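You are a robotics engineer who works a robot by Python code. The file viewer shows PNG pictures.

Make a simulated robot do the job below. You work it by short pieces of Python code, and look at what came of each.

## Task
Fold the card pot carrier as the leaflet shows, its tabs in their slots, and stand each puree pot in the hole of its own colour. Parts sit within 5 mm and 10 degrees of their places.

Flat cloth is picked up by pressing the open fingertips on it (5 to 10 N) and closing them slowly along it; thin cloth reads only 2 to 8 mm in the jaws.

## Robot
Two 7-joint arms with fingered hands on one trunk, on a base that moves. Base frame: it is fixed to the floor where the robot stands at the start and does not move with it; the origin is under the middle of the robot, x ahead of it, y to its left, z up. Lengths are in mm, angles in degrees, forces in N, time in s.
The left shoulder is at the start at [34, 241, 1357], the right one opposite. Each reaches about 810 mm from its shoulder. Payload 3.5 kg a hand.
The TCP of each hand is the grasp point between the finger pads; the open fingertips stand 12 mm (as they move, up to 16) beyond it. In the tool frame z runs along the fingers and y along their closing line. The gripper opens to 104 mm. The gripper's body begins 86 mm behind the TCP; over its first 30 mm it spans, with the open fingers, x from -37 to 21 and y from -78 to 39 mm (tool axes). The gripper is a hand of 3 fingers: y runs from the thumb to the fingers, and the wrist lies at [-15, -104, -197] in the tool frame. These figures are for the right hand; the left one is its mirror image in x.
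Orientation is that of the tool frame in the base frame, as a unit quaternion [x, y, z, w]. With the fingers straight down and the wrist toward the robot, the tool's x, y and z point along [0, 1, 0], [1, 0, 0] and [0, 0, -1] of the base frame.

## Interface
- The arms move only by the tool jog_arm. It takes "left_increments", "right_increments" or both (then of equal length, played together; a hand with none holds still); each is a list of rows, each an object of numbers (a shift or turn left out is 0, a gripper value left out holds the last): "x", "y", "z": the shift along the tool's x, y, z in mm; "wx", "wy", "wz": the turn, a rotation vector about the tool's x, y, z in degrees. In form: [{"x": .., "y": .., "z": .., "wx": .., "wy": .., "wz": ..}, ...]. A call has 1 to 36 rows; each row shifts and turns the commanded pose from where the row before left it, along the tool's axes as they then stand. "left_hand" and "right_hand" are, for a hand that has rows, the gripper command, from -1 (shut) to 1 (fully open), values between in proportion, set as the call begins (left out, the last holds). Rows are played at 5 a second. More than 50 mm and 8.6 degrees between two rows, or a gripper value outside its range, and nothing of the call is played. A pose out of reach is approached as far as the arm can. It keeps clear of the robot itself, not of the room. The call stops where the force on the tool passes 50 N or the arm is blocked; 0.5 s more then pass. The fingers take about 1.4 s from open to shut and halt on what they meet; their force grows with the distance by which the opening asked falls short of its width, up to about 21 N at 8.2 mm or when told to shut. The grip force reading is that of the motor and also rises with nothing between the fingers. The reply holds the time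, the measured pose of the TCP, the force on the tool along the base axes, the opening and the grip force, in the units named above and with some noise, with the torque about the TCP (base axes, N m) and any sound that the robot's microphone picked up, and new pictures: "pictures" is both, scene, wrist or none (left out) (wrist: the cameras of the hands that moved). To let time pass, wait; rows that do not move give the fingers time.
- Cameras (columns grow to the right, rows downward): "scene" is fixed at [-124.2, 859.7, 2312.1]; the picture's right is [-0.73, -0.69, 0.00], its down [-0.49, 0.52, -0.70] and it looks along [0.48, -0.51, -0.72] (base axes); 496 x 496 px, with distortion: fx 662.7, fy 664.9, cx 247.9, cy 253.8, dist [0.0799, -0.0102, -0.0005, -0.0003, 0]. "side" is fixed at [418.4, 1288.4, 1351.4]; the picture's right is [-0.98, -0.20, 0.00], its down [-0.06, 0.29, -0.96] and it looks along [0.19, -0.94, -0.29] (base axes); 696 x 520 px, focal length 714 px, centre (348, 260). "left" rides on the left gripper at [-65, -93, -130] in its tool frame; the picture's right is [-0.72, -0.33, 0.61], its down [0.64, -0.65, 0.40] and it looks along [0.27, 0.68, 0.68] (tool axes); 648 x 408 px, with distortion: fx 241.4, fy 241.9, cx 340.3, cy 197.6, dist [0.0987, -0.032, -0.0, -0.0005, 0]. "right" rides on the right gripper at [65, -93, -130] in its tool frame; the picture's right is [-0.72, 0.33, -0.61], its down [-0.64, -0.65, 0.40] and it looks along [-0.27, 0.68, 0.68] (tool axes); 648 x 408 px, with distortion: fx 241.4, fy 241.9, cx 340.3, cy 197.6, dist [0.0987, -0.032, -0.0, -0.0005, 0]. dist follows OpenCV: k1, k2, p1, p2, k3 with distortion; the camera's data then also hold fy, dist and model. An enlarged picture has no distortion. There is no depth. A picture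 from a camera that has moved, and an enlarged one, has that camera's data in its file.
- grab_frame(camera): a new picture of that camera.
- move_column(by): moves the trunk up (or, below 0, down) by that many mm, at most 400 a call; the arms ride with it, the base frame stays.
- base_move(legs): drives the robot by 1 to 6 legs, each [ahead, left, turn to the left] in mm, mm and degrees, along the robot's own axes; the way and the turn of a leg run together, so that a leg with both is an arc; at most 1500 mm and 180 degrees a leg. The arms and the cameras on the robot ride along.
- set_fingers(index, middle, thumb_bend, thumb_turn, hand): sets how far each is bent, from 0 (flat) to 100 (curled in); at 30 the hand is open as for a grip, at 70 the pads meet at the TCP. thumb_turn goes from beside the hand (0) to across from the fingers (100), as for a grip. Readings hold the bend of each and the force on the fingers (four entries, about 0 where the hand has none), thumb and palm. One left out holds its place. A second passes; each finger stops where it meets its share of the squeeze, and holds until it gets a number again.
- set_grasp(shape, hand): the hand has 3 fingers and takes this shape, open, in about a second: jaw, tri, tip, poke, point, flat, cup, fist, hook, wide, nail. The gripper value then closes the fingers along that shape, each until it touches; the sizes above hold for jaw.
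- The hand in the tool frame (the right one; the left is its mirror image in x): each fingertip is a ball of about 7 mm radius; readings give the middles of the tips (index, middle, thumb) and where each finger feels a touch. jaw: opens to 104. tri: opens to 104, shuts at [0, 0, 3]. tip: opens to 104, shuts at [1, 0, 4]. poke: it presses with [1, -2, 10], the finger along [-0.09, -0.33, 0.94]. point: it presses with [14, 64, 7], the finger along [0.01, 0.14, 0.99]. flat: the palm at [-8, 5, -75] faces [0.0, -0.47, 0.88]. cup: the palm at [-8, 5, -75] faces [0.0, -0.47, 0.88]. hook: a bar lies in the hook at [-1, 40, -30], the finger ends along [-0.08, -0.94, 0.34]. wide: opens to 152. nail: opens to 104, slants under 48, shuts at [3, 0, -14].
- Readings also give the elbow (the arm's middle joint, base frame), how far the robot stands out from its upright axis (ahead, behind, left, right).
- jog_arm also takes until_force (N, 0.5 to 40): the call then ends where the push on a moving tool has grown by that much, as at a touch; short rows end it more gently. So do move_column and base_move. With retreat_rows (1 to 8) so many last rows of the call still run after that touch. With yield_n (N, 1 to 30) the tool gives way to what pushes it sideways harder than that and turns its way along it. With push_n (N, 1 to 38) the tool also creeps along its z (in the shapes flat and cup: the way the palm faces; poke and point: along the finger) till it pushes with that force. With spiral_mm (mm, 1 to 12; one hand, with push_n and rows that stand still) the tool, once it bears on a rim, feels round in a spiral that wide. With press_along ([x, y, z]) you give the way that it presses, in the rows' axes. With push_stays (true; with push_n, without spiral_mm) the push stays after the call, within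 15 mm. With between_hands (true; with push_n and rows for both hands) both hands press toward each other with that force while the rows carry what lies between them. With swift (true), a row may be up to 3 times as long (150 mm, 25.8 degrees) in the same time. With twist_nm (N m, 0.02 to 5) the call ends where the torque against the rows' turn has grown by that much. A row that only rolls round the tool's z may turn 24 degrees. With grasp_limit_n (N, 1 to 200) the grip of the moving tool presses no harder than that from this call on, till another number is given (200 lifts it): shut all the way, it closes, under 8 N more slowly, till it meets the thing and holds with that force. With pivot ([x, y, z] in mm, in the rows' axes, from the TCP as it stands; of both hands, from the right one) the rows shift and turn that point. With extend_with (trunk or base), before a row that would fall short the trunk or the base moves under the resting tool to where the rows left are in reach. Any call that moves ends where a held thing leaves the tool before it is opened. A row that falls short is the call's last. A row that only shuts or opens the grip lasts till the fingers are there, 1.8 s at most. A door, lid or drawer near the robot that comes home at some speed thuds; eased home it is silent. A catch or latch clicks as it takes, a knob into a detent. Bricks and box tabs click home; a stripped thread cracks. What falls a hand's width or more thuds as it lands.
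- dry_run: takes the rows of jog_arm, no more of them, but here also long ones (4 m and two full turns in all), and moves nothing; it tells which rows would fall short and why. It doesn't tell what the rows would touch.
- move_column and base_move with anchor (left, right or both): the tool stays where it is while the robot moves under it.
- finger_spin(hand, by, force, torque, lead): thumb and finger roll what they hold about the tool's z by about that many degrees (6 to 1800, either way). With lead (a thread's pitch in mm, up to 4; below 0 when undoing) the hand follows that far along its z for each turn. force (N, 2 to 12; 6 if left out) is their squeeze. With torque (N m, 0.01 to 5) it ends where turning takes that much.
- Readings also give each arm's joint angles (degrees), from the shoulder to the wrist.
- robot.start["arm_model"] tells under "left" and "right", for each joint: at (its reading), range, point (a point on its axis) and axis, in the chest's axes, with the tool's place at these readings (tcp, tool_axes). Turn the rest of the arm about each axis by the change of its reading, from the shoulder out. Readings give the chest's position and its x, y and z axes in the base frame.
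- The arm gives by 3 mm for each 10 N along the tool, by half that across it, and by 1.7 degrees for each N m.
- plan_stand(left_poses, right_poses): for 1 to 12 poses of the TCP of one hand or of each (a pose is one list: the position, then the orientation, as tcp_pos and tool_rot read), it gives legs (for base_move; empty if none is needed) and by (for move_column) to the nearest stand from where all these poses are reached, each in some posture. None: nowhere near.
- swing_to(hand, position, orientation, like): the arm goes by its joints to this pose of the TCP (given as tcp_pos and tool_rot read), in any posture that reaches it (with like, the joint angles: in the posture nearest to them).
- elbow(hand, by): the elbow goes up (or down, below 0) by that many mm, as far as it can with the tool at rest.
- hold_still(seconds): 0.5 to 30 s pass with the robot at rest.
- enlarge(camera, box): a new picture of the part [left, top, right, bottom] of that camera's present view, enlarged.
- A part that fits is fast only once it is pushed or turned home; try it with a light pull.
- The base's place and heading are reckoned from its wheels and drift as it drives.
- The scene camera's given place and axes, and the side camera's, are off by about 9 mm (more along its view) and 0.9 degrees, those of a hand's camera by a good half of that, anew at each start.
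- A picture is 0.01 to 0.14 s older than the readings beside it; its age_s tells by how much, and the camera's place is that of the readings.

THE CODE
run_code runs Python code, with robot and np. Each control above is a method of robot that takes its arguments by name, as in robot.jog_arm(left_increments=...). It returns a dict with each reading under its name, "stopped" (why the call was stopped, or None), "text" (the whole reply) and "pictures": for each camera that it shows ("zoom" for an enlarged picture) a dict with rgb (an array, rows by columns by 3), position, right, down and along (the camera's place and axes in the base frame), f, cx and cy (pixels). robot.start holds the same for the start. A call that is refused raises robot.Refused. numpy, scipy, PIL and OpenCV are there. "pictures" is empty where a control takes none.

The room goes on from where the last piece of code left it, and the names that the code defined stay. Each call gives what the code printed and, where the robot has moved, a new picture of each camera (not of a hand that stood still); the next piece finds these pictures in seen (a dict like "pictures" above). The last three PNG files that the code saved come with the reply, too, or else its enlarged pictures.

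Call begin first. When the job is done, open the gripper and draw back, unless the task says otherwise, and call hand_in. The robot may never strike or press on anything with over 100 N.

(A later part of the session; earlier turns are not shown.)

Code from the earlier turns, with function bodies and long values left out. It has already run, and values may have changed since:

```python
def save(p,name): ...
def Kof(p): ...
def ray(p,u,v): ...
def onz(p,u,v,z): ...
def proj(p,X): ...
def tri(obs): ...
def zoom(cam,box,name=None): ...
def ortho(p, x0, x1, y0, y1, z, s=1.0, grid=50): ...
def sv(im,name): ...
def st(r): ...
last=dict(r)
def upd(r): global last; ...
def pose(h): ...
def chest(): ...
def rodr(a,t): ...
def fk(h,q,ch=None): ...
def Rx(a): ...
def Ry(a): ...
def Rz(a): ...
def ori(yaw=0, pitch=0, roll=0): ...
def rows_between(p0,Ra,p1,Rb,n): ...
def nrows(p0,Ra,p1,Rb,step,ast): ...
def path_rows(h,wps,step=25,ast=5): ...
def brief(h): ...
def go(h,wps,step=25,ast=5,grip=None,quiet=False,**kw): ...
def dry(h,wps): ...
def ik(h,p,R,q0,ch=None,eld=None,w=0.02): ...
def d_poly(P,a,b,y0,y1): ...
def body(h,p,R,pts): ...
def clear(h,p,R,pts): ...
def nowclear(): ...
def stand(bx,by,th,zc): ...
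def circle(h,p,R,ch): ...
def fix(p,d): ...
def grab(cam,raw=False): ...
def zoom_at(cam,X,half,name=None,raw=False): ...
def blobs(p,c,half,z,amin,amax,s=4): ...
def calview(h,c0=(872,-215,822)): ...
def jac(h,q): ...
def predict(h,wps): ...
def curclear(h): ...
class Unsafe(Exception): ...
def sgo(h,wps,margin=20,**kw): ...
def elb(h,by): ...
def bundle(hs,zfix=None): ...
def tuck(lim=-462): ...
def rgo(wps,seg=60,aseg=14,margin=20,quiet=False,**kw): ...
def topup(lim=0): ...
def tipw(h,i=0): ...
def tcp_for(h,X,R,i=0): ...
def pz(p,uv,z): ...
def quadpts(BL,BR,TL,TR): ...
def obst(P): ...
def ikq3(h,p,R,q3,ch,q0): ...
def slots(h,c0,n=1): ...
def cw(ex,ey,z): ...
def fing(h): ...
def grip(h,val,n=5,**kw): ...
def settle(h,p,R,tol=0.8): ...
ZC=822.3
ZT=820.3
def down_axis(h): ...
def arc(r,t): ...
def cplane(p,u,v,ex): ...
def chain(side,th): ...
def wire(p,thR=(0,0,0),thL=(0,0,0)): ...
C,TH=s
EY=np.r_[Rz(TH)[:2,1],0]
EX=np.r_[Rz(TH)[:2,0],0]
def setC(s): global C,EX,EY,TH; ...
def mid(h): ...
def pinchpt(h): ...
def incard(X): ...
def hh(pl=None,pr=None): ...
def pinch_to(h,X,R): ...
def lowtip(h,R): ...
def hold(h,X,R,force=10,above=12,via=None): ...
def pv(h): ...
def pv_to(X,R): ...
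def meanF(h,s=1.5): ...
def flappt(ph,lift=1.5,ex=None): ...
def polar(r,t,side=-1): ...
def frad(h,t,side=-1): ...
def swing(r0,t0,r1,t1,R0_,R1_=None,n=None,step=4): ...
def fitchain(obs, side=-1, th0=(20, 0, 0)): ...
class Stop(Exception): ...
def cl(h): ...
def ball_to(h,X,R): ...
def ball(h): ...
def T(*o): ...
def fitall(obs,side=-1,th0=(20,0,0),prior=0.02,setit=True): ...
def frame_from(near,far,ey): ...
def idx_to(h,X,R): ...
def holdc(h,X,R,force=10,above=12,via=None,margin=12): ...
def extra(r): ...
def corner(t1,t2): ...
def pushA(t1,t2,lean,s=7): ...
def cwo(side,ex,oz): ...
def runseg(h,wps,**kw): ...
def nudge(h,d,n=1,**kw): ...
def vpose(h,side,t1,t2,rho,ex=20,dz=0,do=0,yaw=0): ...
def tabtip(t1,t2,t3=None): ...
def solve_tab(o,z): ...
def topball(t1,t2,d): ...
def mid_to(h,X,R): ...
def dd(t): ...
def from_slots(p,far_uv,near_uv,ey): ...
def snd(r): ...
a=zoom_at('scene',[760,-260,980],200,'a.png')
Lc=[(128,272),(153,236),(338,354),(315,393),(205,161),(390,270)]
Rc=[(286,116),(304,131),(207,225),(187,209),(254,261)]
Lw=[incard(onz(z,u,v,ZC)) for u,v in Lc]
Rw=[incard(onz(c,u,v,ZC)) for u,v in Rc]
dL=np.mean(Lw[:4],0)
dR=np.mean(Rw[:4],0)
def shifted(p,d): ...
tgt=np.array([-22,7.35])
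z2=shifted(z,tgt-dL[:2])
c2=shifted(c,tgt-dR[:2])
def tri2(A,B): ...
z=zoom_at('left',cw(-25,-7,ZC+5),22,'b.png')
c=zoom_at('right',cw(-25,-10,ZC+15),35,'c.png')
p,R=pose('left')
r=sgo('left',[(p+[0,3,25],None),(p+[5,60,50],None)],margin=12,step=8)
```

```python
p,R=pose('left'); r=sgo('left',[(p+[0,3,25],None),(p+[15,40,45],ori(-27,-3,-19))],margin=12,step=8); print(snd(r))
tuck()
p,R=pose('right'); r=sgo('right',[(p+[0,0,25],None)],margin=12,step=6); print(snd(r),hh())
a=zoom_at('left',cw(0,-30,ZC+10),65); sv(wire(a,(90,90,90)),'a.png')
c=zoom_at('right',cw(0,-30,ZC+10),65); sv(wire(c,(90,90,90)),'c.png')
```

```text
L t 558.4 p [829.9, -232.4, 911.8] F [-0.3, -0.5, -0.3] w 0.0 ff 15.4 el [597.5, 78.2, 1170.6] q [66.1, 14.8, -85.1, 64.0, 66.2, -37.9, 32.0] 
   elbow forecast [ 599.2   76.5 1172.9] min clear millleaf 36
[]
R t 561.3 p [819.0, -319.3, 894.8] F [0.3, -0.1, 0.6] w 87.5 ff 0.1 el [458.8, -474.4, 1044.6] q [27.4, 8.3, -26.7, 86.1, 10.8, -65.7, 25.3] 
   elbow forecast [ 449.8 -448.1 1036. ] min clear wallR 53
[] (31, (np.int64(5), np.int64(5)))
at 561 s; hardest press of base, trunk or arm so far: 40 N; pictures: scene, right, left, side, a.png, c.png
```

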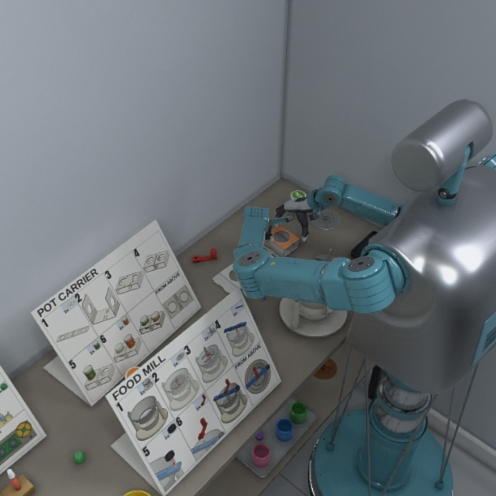

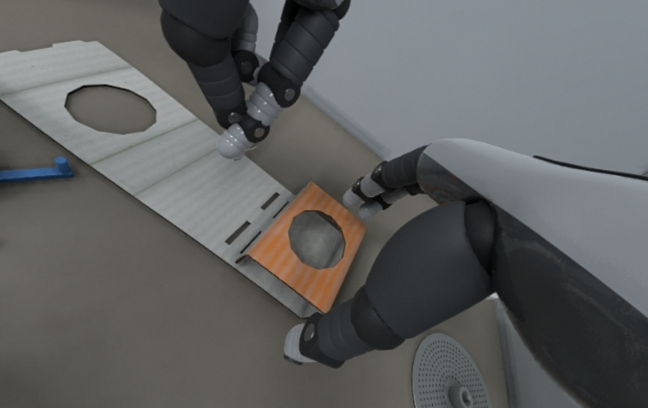

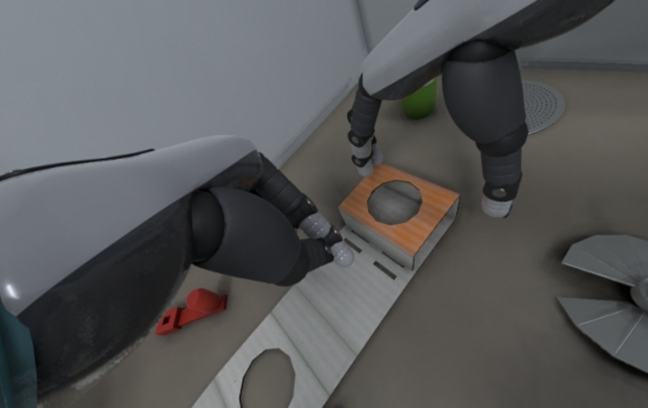

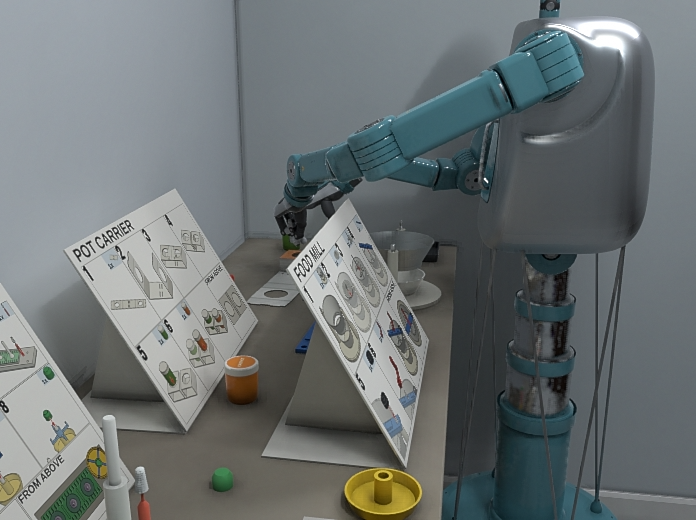

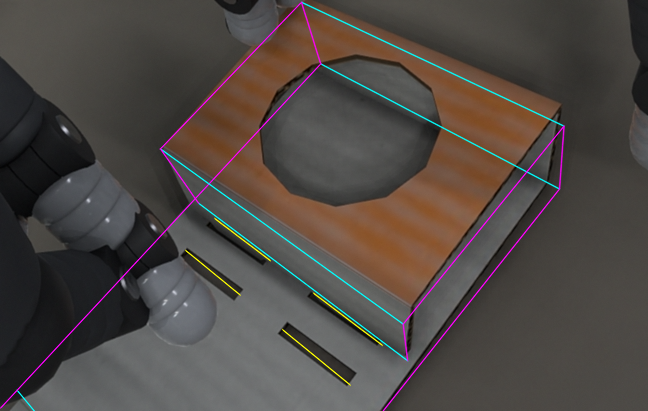

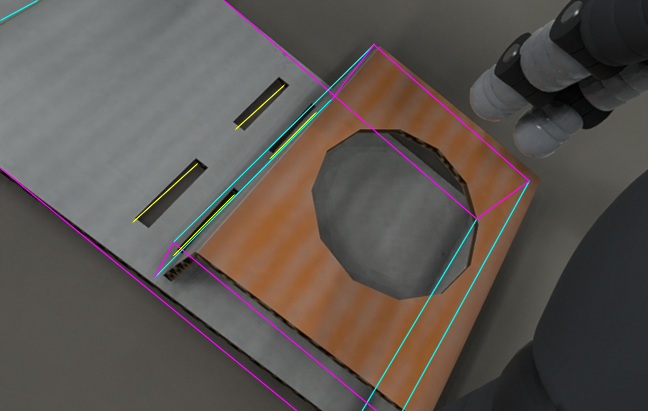

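```python
def card_from(p,uv4,ey=7.35):
    W=np.array([onz(p,u,v,ZC) for u,v in uv4]); return W
Lq=[(178,256),(187,248),(244,292),(236,301),(278,333),(287,323),(357,374),(349,385)]
Rq=[(279,77),(290,86),(243,130),(232,122),(198,158),(209,168),(146,228),(134,218)]
for p_,q_ in((a,Lq),(c,Rq)):
    W=np.array([onz(p_,u,v,ZC) for u,v in q_]); A=W[:4].mean(0); B=W[4:].mean(0); d=A-B
    th_=np.degrees(np.arctan2(d[1],d[0])); m=(A+B)/2; print(m[:2]-7.35*np.array([-np.sin(np.radians(th_)),np.cos(np.radians(th_))]),th_,np.linalg.norm(d))
for P,R in [((850,-190,930),ori(-5,0,-8)),((860,-160,900),ori(-5,0,-8)),((870,-130,830),ori(-5,0,-8)),((870,-130,830),ori(-5,0,0)),((870,-130,830),ori(-15,0,-10)),((870,-130,830),ori(-5,-15,-8))]:
    print(P,predict('left',[((850,-190,930),ori(-5,0,-8)),(P,R)]))
```

```text
[ 845.  -260.8] -2.6278916023137056 43.750482822752716
[ 846.3 -261.3] -2.484628522015518 44.14047789439788
(850, -190, 930) ({'millleaf': 38, 'potleaf': 206, 'mill': 84, 'wallR': 332, 'wallB': 186}, np.float64(4.466900212339393e-05), array([ 600.1,   91. , 1179.9]), array([ 67.6,  17.1, -86.2,  76.6,  34.6, -57.3,  72.2]))
(860, -160, 900) ({'millleaf': 28, 'potleaf': 170, 'mill': 74, 'wallR': 332, 'wallB': 176}, np.float64(4.466900212339393e-05), array([ 592.8,  102.4, 1170.3]), array([ 65.3,  19.3, -86.9,  72.5,  34.5, -51. ,  69.7]))
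(870, -130, 830) ({'millleaf': 4, 'potleaf': 126, 'mill': 48, 'wallR': 332, 'wallB': 166}, np.float64(4.466900212339393e-05), array([ 580.9,   88.5, 1144.7]), array([ 60.1,  16.5, -88.7,  57.5,  34.1, -37.8,  65.8]))
(870, -130, 830) ({'millleaf': 19, 'potleaf': 141, 'mill': 46, 'wallR': 332, 'wallB': 167}, np.float64(4.466900212339393e-05), array([ 586.2,   69.9, 1148.3]), array([ 61.5,  13. , -91.1,  56.2,  30.2, -45. ,  66.9]))
(870, -130, 830) ({'millleaf': -2, 'potleaf': 114, 'mill': 45, 'wallR': 332, 'wallB': 161}, np.float64(0.00038129480374078157), array([ 584.1,   94. , 1151.5]), array([ 61.7,  17.6, -91.2,  54.2,  50.3, -28.6,  46.3]))
(870, -130, 830) ({'millleaf': 32, 'potleaf': 118, 'mill': 80, 'wallR': 332, 'wallB': 142}, np.float64(0.0026505926077308064), array([ 594.8,   29.3, 1159.9]), array([ 63.6,   5.3, -83.4,  32.8,  65.7, -44.2,  30.7]))
at 561 s; hardest press of base, trunk or arm so far: 40 N; pictures: none, as the robot has not moved
```

```python
setC((np.array([845.6,-261.0]),-2.55))
r=sgo('left',[((860,-150,930),ori(-3,-15,-5))],margin=15,step=14,ast=4)
r=upd(robot.set_grasp(shape='hook',hand='left')); extra(r); fing('left'); print(hh())
print([incard(tipw('left',i)) for i in range(3)])
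c=zoom_at('right',pose('left')[0]+[10,0,30],110,'c.png')
b=zoom_at('side',pose('left')[0]+[10,0,30],110,'b.png')
```

```text
L t 563.4 p [861.0, -150.0, 930.0] F [0.0, -0.6, 0.8] w 0.0 ff 14.8 el [611.3, 72.9, 1206.9] q [73.3, 13.5, -86.4, 59.2, 59.9, -60.9, 51.4] 
   elbow forecast [ 614.4   74.5 1208.3] min clear millleaf 61
   tips [[-8.1, 33.8, -15.5], [10.3, 38.3, -8.8], [-49.2, 49.9, -43.1]] ff [0.1, 0.0, 0.0, 0.0, 0.1, 0.0] bend [58.0, 50.0, 74.0, 16.0] w 40.0
(78, (np.int64(5), np.int64(5)))
[array([ 47.2, 103.7, 114.5]), array([ 49.9, 121.3, 105.2]), array([ 69.7,  64.6, 140.4])]
at 565 s; hardest press of base, trunk or arm so far: 40 N; pictures: scene, left, side, c.png, b.png
```

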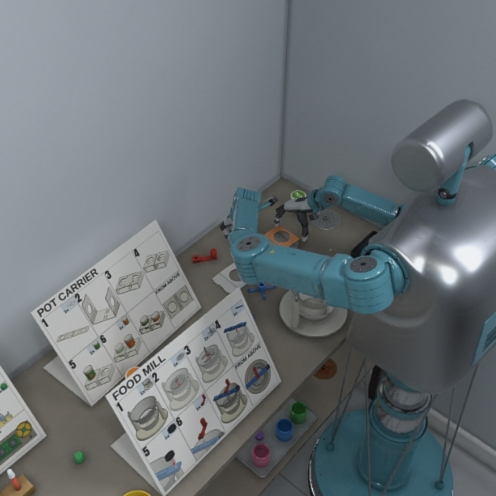

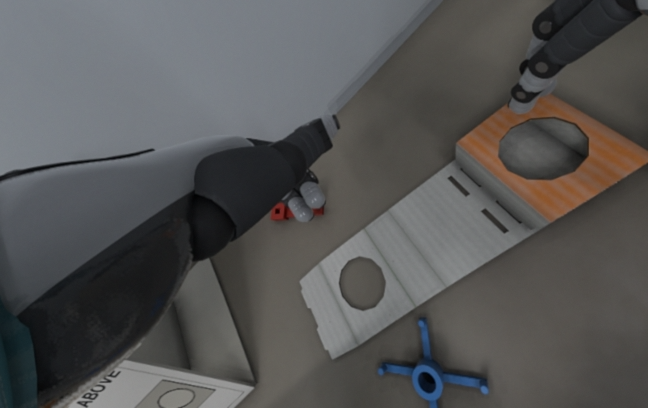

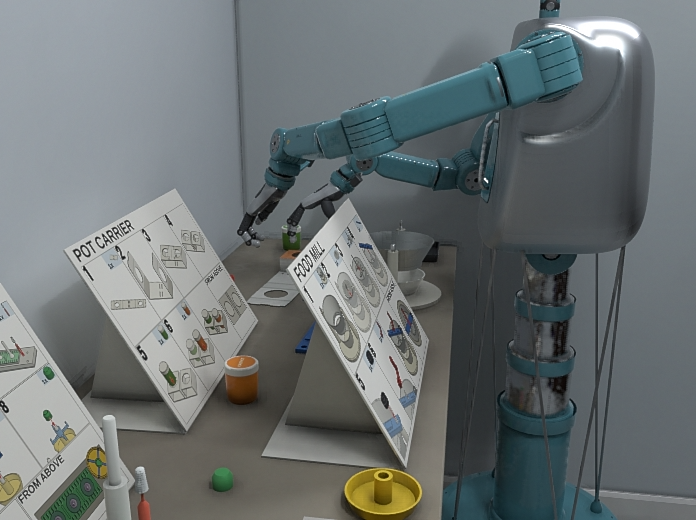

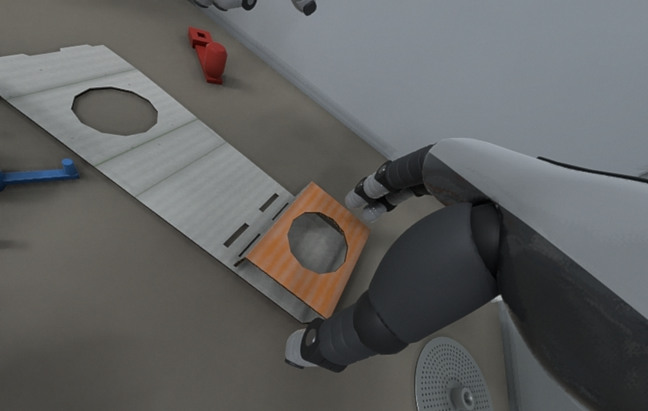

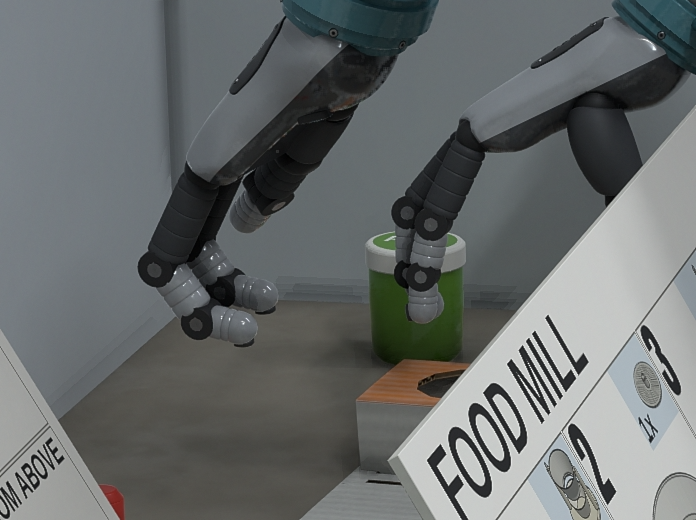

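```python
def rel():
    m=tipw('left',1); return [np.round(tipw('left',i)-m,0) for i in (0,2)]
for kw in [dict(index=100),dict(thumb_bend=100,thumb_turn=16),dict(thumb_bend=100,thumb_turn=50),dict(thumb_bend=100,thumb_turn=100),dict(thumb_bend=0,thumb_turn=100),dict(thumb_bend=0,thumb_turn=50)]:
    r=upd(robot.set_fingers(hand='left',**kw)); print(kw,last['left_fingertips'],last['left_bend'],rel(),last['left_finger forces'])
    if kw==dict(thumb_bend=100,thumb_turn=100): zoom_at('side',pose('left')[0]+[10,0,30],110,'a.png')
    if kw==dict(thumb_bend=100,thumb_turn=50): zoom_at('side',pose('left')[0]+[10,0,30],110,'c.png')
b=zoom_at('side',pose('left')[0]+[10,0,30],110,'b.png')
```

```text
{'index': 100} [[-8.0, 10.9, -24.1], [10.1, 36.3, -10.0], [-48.8, 49.1, -41.3]] [77.0, 53.0, 76.0, 14.0] [array([-22., -15.,  22.]), array([ 18., -57.,  32.])] [0.0, 0.1, 0.1, 0.0, 0.0, 0.0]
{'thumb_bend': 100, 'thumb_turn': 16} [[-6.3, -2.8, -45.7], [10.1, 36.3, -10.0], [-45.5, 38.9, -45.3]] [91.0, 53.0, 98.0, 15.0] [array([-29., -11.,  46.]), array([  9., -53.,  38.])] [0.0, 0.0, 0.0, 0.0, 0.0, 0.0]
{'thumb_bend': 100, 'thumb_turn': 50} [[-6.0, -5.9, -57.2], [10.1, 36.3, -10.0], [-36.9, 39.7, -47.1]] [100.0, 53.0, 100.0, 16.0] [array([-29., -10.,  58.]), array([ 11., -44.,  39.])] [0.0, 0.0, 0.1, 0.0, 0.0, 0.1]
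{'thumb_bend': 100, 'thumb_turn': 100} [[-6.0, -5.9, -57.2], [10.1, 36.3, -10.0], [-37.2, 39.5, -45.9]] [100.0, 53.0, 100.0, 16.0] [array([-29., -10.,  58.]), array([ 10., -45.,  38.])] [0.1, 0.0, 0.1, 0.1, 0.1, 0.0]
{'thumb_bend': 0, 'thumb_turn': 100} [[-6.0, -5.9, -57.2], [10.1, 36.3, -10.0], [-82.9, -4.9, -34.2]] [100.0, 53.0, 65.0, 21.0] [array([-29., -10.,  58.]), array([-38., -88.,  42.])] [0.0, 0.0, 0.0, 0.0, 0.1, 0.0]
{'thumb_bend': 0, 'thumb_turn': 50} [[-6.0, -5.9, -57.2], [10.1, 36.3, -10.0], [-88.8, -61.4, -45.2]] [100.0, 53.0, 16.0, 31.0] [array([-29., -10.,  58.]), array([-90., -89.,  68.])] [0.0, 0.0, 0.0, 0.0, 0.0, 0.0]
at 572 s; hardest press of base, trunk or arm so far: 40 N; pictures: scene, left, side, c.png, a.png, b.png
```

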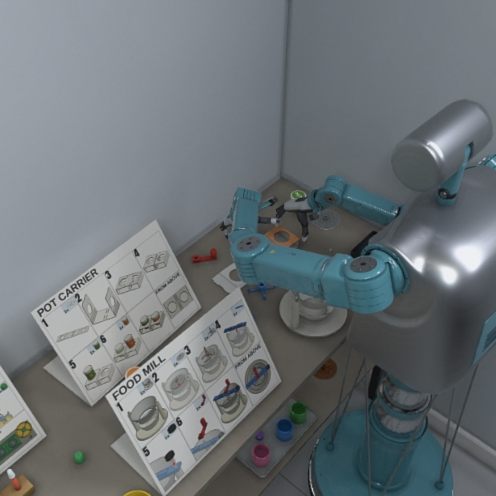

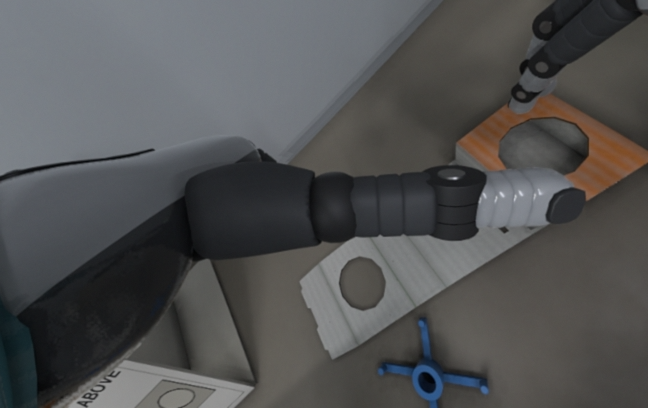

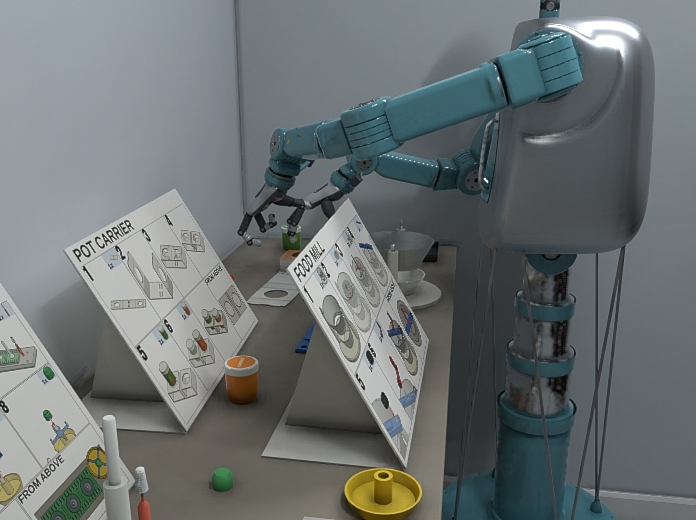

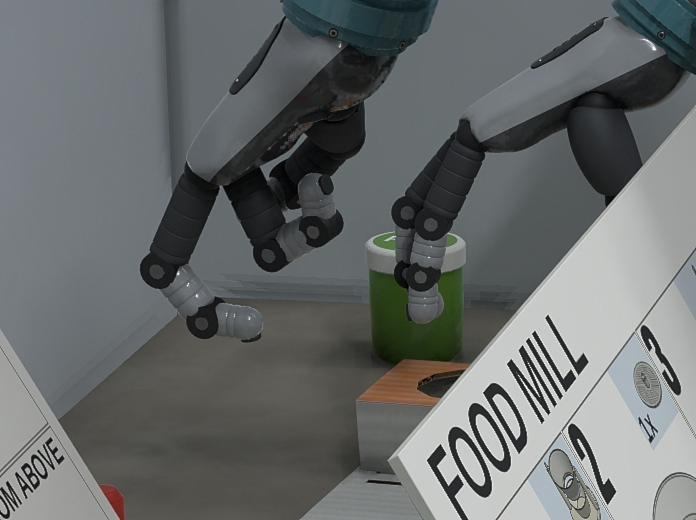

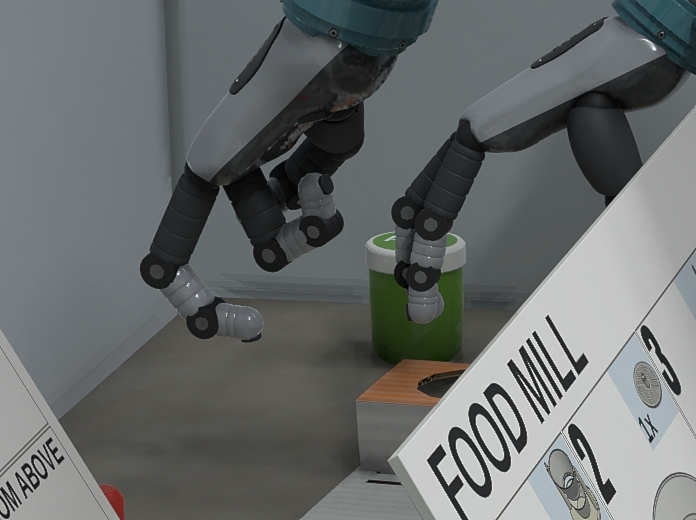

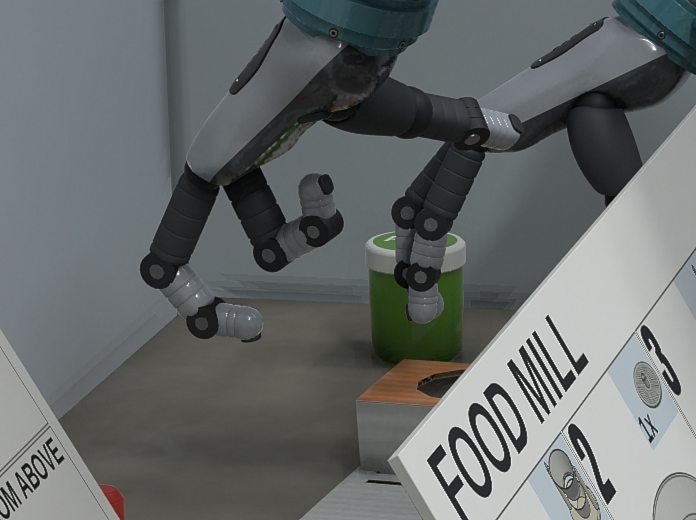

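```python
r=upd(robot.set_fingers(hand='left',thumb_bend=100,thumb_turn=16)); r=upd(robot.hold_still(seconds=2)); fing('left'); print(rel())
ROD=np.array(last['left_fingertips'][1])
def body(h):
    sx=1 if h=='right' else -1
    return [(-15*sx,-104,-197,46),(-15*sx,-71,-153,42),(-10*sx,-45,-120,34),(-8*sx,-10,-100,30),(-3*sx,20,-80,25),(65*sx,-93,-130,24),(40*sx,-88,-140,14)]
LHOOK=[(-40,39,-46,9),(-49,22,-50,11),(-47,3,-60,12),(-42,-15,-72,15),(-25,-30,-88,17),(-6,22,-33,10),(-6,0,-40,9),(10,36,-10,8),(10,55,-16,9),(10,66,-38,9),(10,52,-60,10)]
RTIP=[(2,7,4,7),(4,20,-12,9),(5,35,-36,9),(5,33,-56,10),(0,-8,3,7),(0,-24,-18,10),(0,-35,-38,12),(0,-44,-60,16),(-10,20,-33,10)]
RJAW=[(6,52,4,7),(-11,52,4,7),(6,56,-20,9),(-11,56,-20,9),(6,54,-42,9),(-11,54,-42,9),(0,-52,3,7),(0,-55,-22,10),(0,-54,-45,13),(0,-50,-65,16)]
def hh2(pl,pr,LF_=LHOOK,RF_=RTIP):
    o=[]
    for (p,R),L in ((pl,body('left')+LF_),(pr,body('right')+RF_)):
        L=np.array(L,float); o.append((np.array(p)+L[:,:3]@R.T,L[:,3]))
    D=np.linalg.norm(o[0][0][:,None]-o[1][0][None],axis=2)-o[0][1][:,None]-o[1][1][None]
    return int(D.min()),tuple(int(x) for x in np.unravel_index(D.argmin(),D.shape))
def rod_to(X,R): return (np.array(X,float)-R@ROD,R)
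Csave=(C.copy(),TH)
setC((np.array([850.,-335.]),-3.))
RL=ori(TH,-15,-8)
path=[(208,11),(198,21),(190,24),(177,24)]
res=[]
for yaw in (0,10,20,30,40):
  for pitch in (-10,0,10,20):
    for roll in (25,35,45):
        R=ori(TH+yaw,pitch,roll); P=cw(34,140,ZC+8)-R@np.array([1,0,3.])
        d=min(hh2(rod_to(cw(36,o,ZC+z_),RL),(P,R)) for o,z_ in path)
        res.append((d,yaw,pitch,roll,P,R))
res.sort(key=lambda x:-x[0][0])
for d,yaw,pitch,roll,P,R in res[:22]:
    w,err,el,q=predict('right',[(P+[0,0,60],R),(P,R)]); print(d,yaw,pitch,roll,w,round(err,1),q.round())
print(predict('left',[rod_to(cw(36,208,ZC+60),RL),rod_to(cw(36,208,ZC+8),RL)]))
setC(Csave)
```

```text
tips [[-6.0, -5.9, -57.2], [10.1, 36.3, -10.0], [-38.4, 41.6, -47.5]] ff [0.0, 0.0, 0.1, 0.2, 0.1, 0.0] bend [100.0, 53.0, 99.0, 15.0] w 42.6
[array([-29.,  -9.,  58.]), array([ 13., -46.,  39.])]
Traceback (most recent call last):
  File "code120", line 30, in <module>
    w,err,el,q=predict('right',[(P+[0,0,60],R),(P,R)]); print(d,yaw,pitch,roll,w,round(err,1),q.round())
               ~~~~~~~^^^^^^^^^^^^^^^^^^^^^^^^^^^^^^^^
  File "code18", line 18, in predict
    for k,v in clear(h,p,R,pts).items(): worst[k]=min(worst.get(k,999),v)
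               ~~~~~^^^^^^^^^^^
  File "code14", line 32, in clear
    P,rad=body(h,p,R,pts); o=obst(P)
          ~~~~^^^^^^^^^^^
TypeError: body() takes 1 positional argument but 4 were given
at 575 s; hardest press of base, trunk or arm so far: 40 N; pictures: scene, left, side
```

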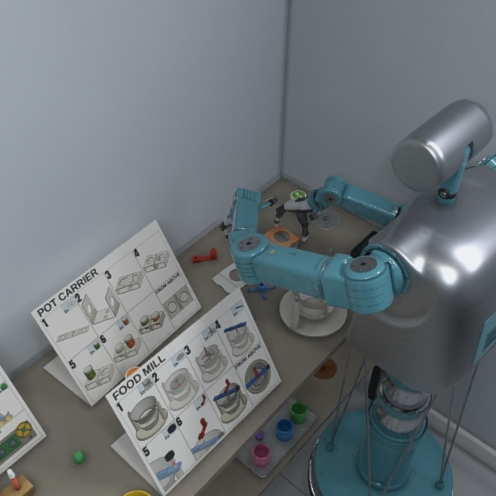

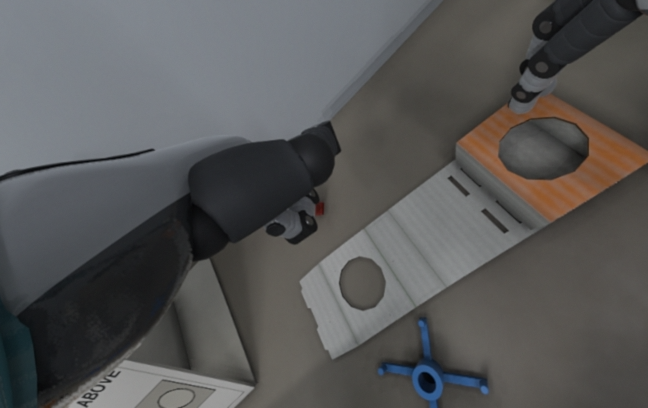

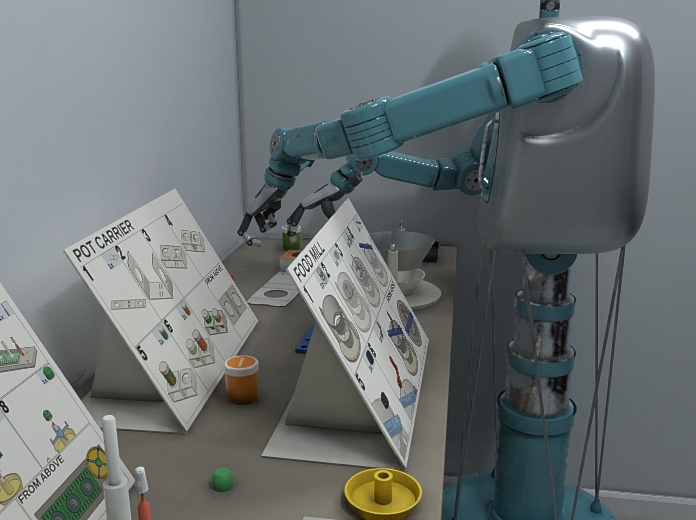

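```python
import linecache,re
hbody=body
setC(Csave)
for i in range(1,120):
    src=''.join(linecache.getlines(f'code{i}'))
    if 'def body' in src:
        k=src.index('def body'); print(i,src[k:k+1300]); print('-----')
```

```text
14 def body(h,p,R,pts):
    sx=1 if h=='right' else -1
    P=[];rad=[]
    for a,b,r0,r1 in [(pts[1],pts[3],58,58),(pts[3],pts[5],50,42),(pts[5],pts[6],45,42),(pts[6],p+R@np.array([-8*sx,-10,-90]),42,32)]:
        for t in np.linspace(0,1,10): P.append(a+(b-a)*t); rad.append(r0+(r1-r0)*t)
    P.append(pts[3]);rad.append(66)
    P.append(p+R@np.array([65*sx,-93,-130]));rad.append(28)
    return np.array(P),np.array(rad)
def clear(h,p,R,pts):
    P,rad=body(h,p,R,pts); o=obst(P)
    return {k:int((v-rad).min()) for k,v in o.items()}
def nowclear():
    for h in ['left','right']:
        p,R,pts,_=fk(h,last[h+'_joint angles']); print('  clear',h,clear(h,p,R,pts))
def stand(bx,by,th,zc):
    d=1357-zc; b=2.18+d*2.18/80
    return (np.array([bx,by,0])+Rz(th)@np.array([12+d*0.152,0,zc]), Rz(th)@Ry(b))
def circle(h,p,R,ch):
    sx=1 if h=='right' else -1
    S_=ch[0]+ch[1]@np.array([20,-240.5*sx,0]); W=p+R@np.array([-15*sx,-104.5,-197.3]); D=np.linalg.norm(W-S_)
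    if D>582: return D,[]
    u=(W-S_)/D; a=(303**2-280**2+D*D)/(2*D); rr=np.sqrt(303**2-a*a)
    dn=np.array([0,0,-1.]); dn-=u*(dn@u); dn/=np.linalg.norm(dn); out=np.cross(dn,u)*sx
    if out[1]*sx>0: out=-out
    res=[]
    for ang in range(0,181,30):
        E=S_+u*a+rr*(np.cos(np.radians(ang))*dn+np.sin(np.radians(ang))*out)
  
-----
at 575 s; hardest press of base, trunk or arm so far: 40 N; pictures: none, as the robot has not moved
```

```python
def body(h,p,R,pts):
    sx=1 if h=='right' else -1
    P=[];rad=[]
    for a,b,r0,r1 in [(pts[1],pts[3],58,58),(pts[3],pts[5],50,42),(pts[5],pts[6],45,42),(pts[6],p+R@np.array([-8*sx,-10,-90]),42,32)]:
        for t in np.linspace(0,1,10): P.append(a+(b-a)*t); rad.append(r0+(r1-r0)*t)
    P.append(pts[3]);rad.append(66)
    P.append(p+R@np.array([65*sx,-93,-130]));rad.append(28)
    return np.array(P),np.array(rad)
def hh2(pl=None,pr=None,LF_=None,RF_=None):
    pl=pose('left') if pl is None else pl; pr=pose('right') if pr is None else pr
    LF_=LHOOK if LF_ is None else LF_; RF_=RTIP if RF_ is None else RF_
    o=[]
    for (p,R),L in ((pl,hbody('left')+LF_),(pr,hbody('right')+RF_)):
        L=np.array(L,float); o.append((np.array(p)+L[:,:3]@R.T,L[:,3]))
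    D=np.linalg.norm(o[0][0][:,None]-o[1][0][None],axis=2)-o[0][1][:,None]-o[1][1][None]
    return int(D.min()),tuple(int(x) for x in np.unravel_index(D.argmin(),D.shape))
print(C,TH,curclear('left'))
setC((np.array([850.,-335.]),-3.))
try:
    for d,yaw,pitch,roll,P,R in res[:24]:
        w,err,el,q=predict('right',[(P+[0,0,60],R),(P,R)]); print(d,yaw,pitch,roll,w,round(err,1),q.round())
    print(predict('left',[rod_to(cw(36,208,ZC+60),RL),rod_to(cw(36,208,ZC+8),RL)]))
finally: setC(Csave)
```

```text
[ 845.6 -261. ] -2.55 {'millleaf': 61, 'potleaf': 164, 'mill': 135, 'wallR': 359, 'wallB': 151}
(18, (7, 4)) 10 -10 45 {'millleaf': 344, 'potleaf': 294, 'mill': 76, 'wallR': -266, 'wallB': 133} 1191.9 [ -5. -23. -59.  82.  45.  14. 172.]
(17, (15, 8)) 20 -10 45 {'millleaf': 345, 'potleaf': 296, 'mill': 76, 'wallR': -290, 'wallB': 139} 1046.0 [ -66.  147.  114.    2.  131.  115. -172.]
(16, (7, 4)) 20 0 45 {'millleaf': 345, 'potleaf': 295, 'mill': 74, 'wallR': -497, 'wallB': 97} 1294.3 [ -66.   91.   38.  144.  -78.  -46. -144.]
(15, (7, 4)) 30 0 45 {'millleaf': 341, 'potleaf': 236, 'mill': 75, 'wallR': -225, 'wallB': 85} 1345.1 [ -66.  147.  147.    2.  164. -115. -172.]
(14, (7, 10)) 20 10 45 {'millleaf': 326, 'potleaf': 265, 'mill': 42, 'wallR': 56, 'wallB': 141} 47.7 [ 62. -15.  -9.   2. 112. -38. -80.]
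(14, (7, 10)) 30 10 45 {'millleaf': 345, 'potleaf': 297, 'mill': 73, 'wallR': -190, 'wallB': 139} 1340.1 [ 53. -23. 134. 144. -63. 113. 124.]
(14, (7, 4)) 40 10 45 {'millleaf': 339, 'potleaf': 268, 'mill': 74, 'wallR': -466, 'wallB': 126} 1112.3 [ -66.  147.  147.    2.  164. -115. -172.]
(13, (8, 4)) 10 10 45 {'millleaf': 330, 'potleaf': 274, 'mill': 58, 'wallR': 58, 'wallB': 154} 18.8 [ 43.  -9. -17.  24.  83. -24. -36.]
(13, (15, 8)) 30 -10 45 {'millleaf': 308, 'potleaf': 236, 'mill': 76, 'wallR': -408, 'wallB': 131} 1169.4 [ -66.  -23. -147.    2. -164. -115.  172.]
(12, (8, 4)) 0 20 45 {'millleaf': 294, 'potleaf': 264, 'mill': 29, 'wallR': 59, 'wallB': 181} 0.0 [ 35.  -8. -27.  34.  19.   2.  40.]
(12, (15, 8)) 40 0 45 {'millleaf': 347, 'potleaf': 309, 'mill': 62, 'wallR': -459, 'wallB': 61} 1243.2 [ 170.  147. -147.    2. -164.  115. -111.]
(11, (5, 5)) 10 0 45 {'millleaf': 338, 'potleaf': 274, 'mill': 73, 'wallR': -403, 'wallB': 121} 1359.0 [ 114.   19. -147.  144. -164.   22.   -1.]
(11, (7, 9)) 10 20 45 {'millleaf': 316, 'potleaf': 283, 'mill': 48, 'wallR': 57, 'wallB': 169} 2.0 [ 41. -10. -10.  20. 109. -18. -69.]
(11, (7, 9)) 40 20 45 {'millleaf': 340, 'potleaf': 252, 'mill': 21, 'wallR': -97, 'wallB': 89} 572.6 [ 110.  -23.  -12.    2.  138.  -81. -153.]
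(10, (7, 9)) 20 20 45 {'millleaf': 323, 'potleaf': 265, 'mill': 57, 'wallR': 56, 'wallB': 91} 236.8 [  72.   -6.   17.    2.  123.  -40. -116.]
(10, (7, 9)) 30 20 45 {'millleaf': 341, 'potleaf': 261, 'mill': 71, 'wallR': -216, 'wallB': 77} 1060.7 [ 170.  147.   13.    2.   26. -115.   95.]
(10, (15, 8)) 40 -10 45 {'millleaf': 259, 'potleaf': 183, 'mill': -21, 'wallR': -209, 'wallB': 94} 706.7 [  66.   26. -139.   76.  112.  -20.   11.]
(9, (7, 4)) 30 -10 35 {'millleaf': 269, 'potleaf': 174, 'mill': 51, 'wallR': -303, 'wallB': 118} 1098.5 [ -66.   26.  142.  144. -164.  -52.   55.]
(8, (5, 5)) 0 10 45 {'millleaf': 311, 'potleaf': 275, 'mill': 59, 'wallR': 59, 'wallB': 166} 0.3 [ 42.  -4. -39.  30.  80.  -8.  -7.]
(7, (5, 5)) 20 -10 35 {'millleaf': 335, 'potleaf': 274, 'mill': 75, 'wallR': -63, 'wallB': 100} 984.9 [-24. -22. 147. 106. 130. 115. -71.]
(7, (16, 9)) 40 -10 35 {'millleaf': 322, 'potleaf': 280, 'mill': 75, 'wallR': -246, 'wallB': 68} 1079.0 [ 71. -23.  32. 129.  98.  59. 110.]
(6, (5, 5)) 0 -10 45 {'millleaf': 334, 'potleaf': 263, 'mill': 75, 'wallR': 50, 'wallB': 104} 110.2 [ 52.  -5. -39.  18.  88. -31. -14.]
(5, (7, 4)) 30 0 35 {'millleaf': 343, 'potleaf': 282, 'mill': 74, 'wallR': -254, 'wallB': 136} 1136.5 [  85.    3. -139.  144. -162.   48.    4.]
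(5, (7, 10)) 30 10 35 {'millleaf': 260, 'potleaf': 178, 'mill': 71, 'wallR': -221, 'wallB': 109} 1240.1 [ -66.  147.  147.    2.  164. -115.  172.]
({'millleaf': 33, 'potleaf': 130, 'mill': 78, 'wallR': 365, 'wallB': 152}, np.float64(0.00014278919001739292), array([ 594.4,   45.5, 1159.2]), array([ 63.7,   8.4, -86.4,  41.6,  61.5, -45.6,  41.5]))
at 575 s; hardest press of base, trunk or arm so far: 40 N; pictures: none, as the robot has not moved
```

```python
a=zoom_at('scene',[700,-350,860],110,'a.png')
g=grab('right'); sv(ortho(g,700,1050,-600,-50,ZT,1.4),'b.png')
g=grab('left'); sv(ortho(g,650,1050,-450,50,ZT,1.4),'c.png')
for h_ in (0,30,60,90,120): print(h_,proj(a,np.array([672,-340,ZT+h_])).round())
```

```text
0 [[278. 360.]]
30 [[283. 313.]]
60 [[289. 264.]]
90 [[295. 215.]]
120 [[302. 165.]]
at 575 s; hardest press of base, trunk or arm so far: 40 N; pictures: a.png, b.png, c.png
```

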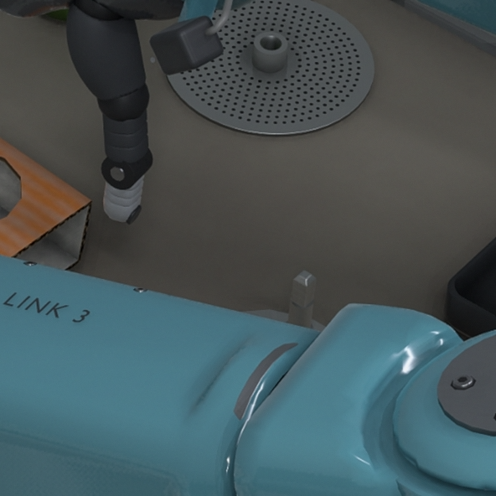

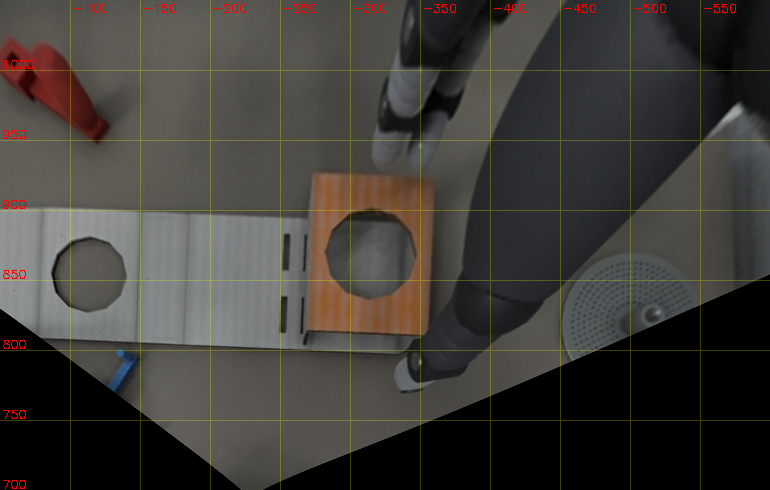

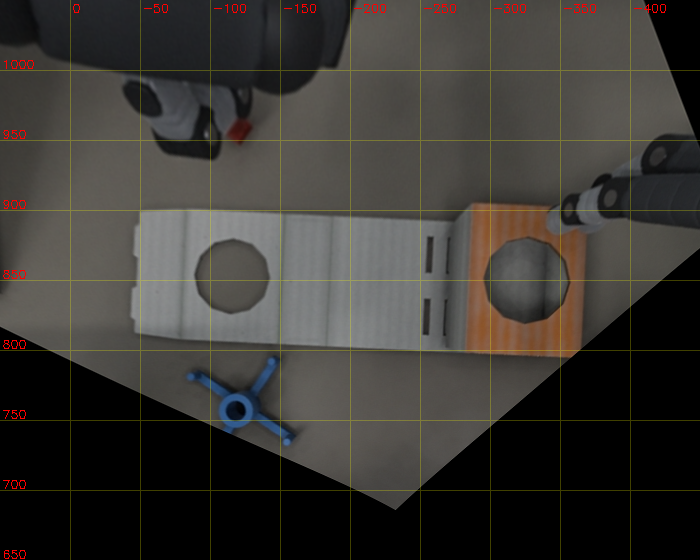

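```python
_obst0=obst
def obst(P):
    o=_obst0(P)
    rr=np.hypot(P[:,0]-670,P[:,1]+343)
    o['imp']=np.minimum(np.hypot(np.maximum(0,rr-8),np.maximum(0,P[:,2]-886)),np.hypot(np.maximum(0,rr-60),np.maximum(0,P[:,2]-850)))
    return o
Csave=(C.copy(),TH)
setC((np.array([843.,-340.]),-3.))
try:
    RL=ori(TH,-15,-10); res=[]
    for yaw in (-10,0,10,20):
      for pitch in (0,7,14,20):
        for roll in (28,34,40,45):
            R=ori(TH+yaw,pitch,roll); P=cw(31,130,ZC+8)-R@np.array([1,0,3.])
            d=min(hh2(rod_to(cw(36,o,ZC+z_),RL),(P,R)) for o,z_ in path)
            W=P+R@np.array([-15,-104.5,-197.3]); D=np.linalg.norm(W-np.array([318,-442,1310.]))
            if D<578: res.append((d,yaw,pitch,roll,P,R,D))
    res.sort(key=lambda x:-x[0][0])
    for d,yaw,pitch,roll,P,R,D in res[:16]:
        w,err,el,q=predict('right',[(P+[0,0,60],R),(P,R)]); print(d,yaw,pitch,roll,int(D),w,round(err,1),q.round())
    print(predict('left',[rod_to(cw(36,208,ZC+60),RL),rod_to(cw(36,208,ZC+8),RL)]))
finally: setC(Csave)
```

```text
(24, (8, 10)) -10 20 45 556 {'millleaf': 282, 'potleaf': 260, 'mill': -2, 'wallR': 59, 'wallB': 202, 'imp': 18} 0.0 [ 25. -19.   0.  46. -22.  -2.  53.]
(23, (5, 5)) 0 14 45 560 {'millleaf': 314, 'potleaf': 288, 'mill': 45, 'wallR': 58, 'wallB': 182, 'imp': 25} 0.0 [ 34.  -1. -35.  42.  44.  -7.  24.]
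(23, (7, 9)) 0 20 45 559 {'millleaf': 304, 'potleaf': 281, 'mill': 32, 'wallR': 58, 'wallB': 191, 'imp': 8} 0.0 [ 30.  -5. -26.  43.  20.  -2.  37.]
(20, (7, 9)) 10 14 45 574 {'millleaf': 336, 'potleaf': 302, 'mill': 60, 'wallR': 57, 'wallB': 170, 'imp': 40} 0.0 [ 39.  -5. -20.  30.  88. -21. -38.]
(20, (7, 9)) 10 20 45 569 {'millleaf': 326, 'potleaf': 300, 'mill': 45, 'wallR': 56, 'wallB': 180, 'imp': 20} 4.2 [ 35.  -4. -25.  35. 105. -13. -50.]
(19, (5, 5)) -10 14 45 553 {'millleaf': 293, 'potleaf': 269, 'mill': 19, 'wallR': 59, 'wallB': 194, 'imp': 23} 0.0 [ 27. -12. -13.  47.  -2.  -9.  48.]
(18, (8, 10)) -10 20 40 553 {'millleaf': 274, 'potleaf': 251, 'mill': -10, 'wallR': 60, 'wallB': 201, 'imp': 31} 0.0 [ 24. -21.   2.  48. -35.  -5.  60.]
(18, (8, 10)) 0 20 40 555 {'millleaf': 294, 'potleaf': 272, 'mill': 29, 'wallR': 59, 'wallB': 191, 'imp': 20} 0.0 [ 28.  -8. -20.  46.   7.  -7.  40.]
(17, (5, 5)) 0 14 40 556 {'millleaf': 304, 'potleaf': 279, 'mill': 42, 'wallR': 59, 'wallB': 182, 'imp': 35} 0.0 [ 32.  -4. -26.  46.  24. -13.  30.]
(16, (7, 9)) 10 14 40 567 {'millleaf': 325, 'potleaf': 296, 'mill': 54, 'wallR': 57, 'wallB': 171, 'imp': 46} 0.0 [ 38.  -2. -31.  37.  74. -16. -17.]
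(16, (7, 9)) 10 20 40 563 {'millleaf': 317, 'potleaf': 292, 'mill': 40, 'wallR': 58, 'wallB': 180, 'imp': 26} 0.2 [ 41.   4. -57.  40.  67.   1.  15.]
(15, (5, 5)) 0 7 45 566 {'millleaf': 327, 'potleaf': 295, 'mill': 62, 'wallR': 58, 'wallB': 172, 'imp': 45} 0.0 [ 37.  -3. -26.  38.  62. -18.  -1.]
(15, (5, 5)) 10 7 40 575 {'millleaf': 335, 'potleaf': 297, 'mill': 70, 'wallR': 57, 'wallB': 160, 'imp': 68} 0.0 [ 43.  -6. -18.  27.  68. -27. -23.]
(12, (5, 5)) -10 14 40 550 {'millleaf': 284, 'potleaf': 260, 'mill': 11, 'wallR': 60, 'wallB': 192, 'imp': 37} 0.0 [ 26. -13. -11.  49. -13. -14.  53.]
(12, (8, 10)) -10 20 34 551 {'millleaf': 264, 'potleaf': 240, 'mill': -16, 'wallR': 61, 'wallB': 199, 'imp': 45} 0.0 [ 25. -21.  -1.  49. -50. -11.  71.]
(12, (5, 5)) 0 0 45 576 {'millleaf': 339, 'potleaf': 300, 'mill': 72, 'wallR': 58, 'wallB': 160, 'imp': 65} 0.0 [ 43.  -7. -15.  27.  64. -27. -13.]
({'millleaf': 26, 'potleaf': 132, 'mill': 72, 'wallR': 365, 'wallB': 154, 'imp': 175}, np.float64(8.707409863080596e-05), array([ 592.5,   56.1, 1156.7]), array([ 63.1,  10.4, -86.2,  45.5,  61.2, -45. ,  43.4]))
at 575 s; hardest press of base, trunk or arm so far: 40 N; pictures: none, as the robot has not moved
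```

```python
RG=ori(TH,0,0)
grip('right',1.0,3)
P=cw(0,-40,ZC+32.5)
print(hh2(pr=(P+[0,0,35],RG),RF_=RJAW),hh2(pr=(P,RG),RF_=RJAW))
rgo([(P+[0,0,30],RG)],margin=15,step=10,ast=4)
r=runseg('right',[(P,RG)],step=3,until_force=3); brief('right')
print([incard(tipw('right',i)) for i in range(3)])
r=grip('right',0.45,6,grasp_limit_n=9)
c=zoom_at('right',cw(0,-30,ZC+20),80,'c.png')
a=zoom_at('left',cw(0,-30,ZC+20),80,'a.png')
```

```text
R t 576.4 p [819.0, -319.4, 894.7] F [0.3, -0.2, 0.1] w 103.8 ff 0.0 el [458.8, -474.4, 1044.6] q [27.4, 8.3, -26.7, 86.1, 10.8, -65.7, 25.3] 
   tips [[6.8, 58.7, 3.1], [-11.1, 58.2, 3.7], [0.9, -59.6, 2.6]] ff [0.0, 0.0, 0.1, 0.1, 0.1, 0.0] bend [30.0, 30.0, 33.0, 97.0] w 103.8
(40, (5, 5)) (63, (5, 0))
R t 578.3 p [844.5, -300.8, 885.7] F [0.3, 0.0, -0.6] w 103.9 ff 0.1 el [489.9, -436.2, 1061.6] q [34.1, 0.5, -31.1, 73.6, -3.6, -68.3, 33.1] 
    {'millleaf': 310, 'potleaf': 300, 'mill': 59, 'wallR': 94, 'wallB': 193, 'imp': 132}
R t 580.8 p [843.3, -301.3, 853.3] F [0.3, 0.0, -0.6] w 103.9 ff 0.0 el [489.9, -442.6, 1059.4] q [34.6, 2.0, -35.2, 68.2, -2.3, -62.4, 36.6] 
[array([ 58.4, -33.3,  28.9]), array([ 57.8, -51.2,  27.5]), array([-60.1, -39.8,  28.2])]
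R t 582.8 p [843.2, -301.4, 853.3] F [0.2, -0.3, -0.2] w 84.5 ff 9.2 el [489.9, -442.6, 1059.4] q [34.5, 2.0, -35.2, 68.3, -2.2, -62.4, 36.6] 
   tips [[6.3, 50.0, 4.0], [-11.3, 48.4, 3.6], [0.2, -50.9, 2.6]] ff [7.4, 2.7, 0.0, 0.1, 9.9, 0.1] bend [37.0, 38.0, 37.0, 98.0] w 84.5
at 583 s; hardest press of base, trunk or arm so far: 40 N; pictures: scene, right, side, c.png, a.png
```

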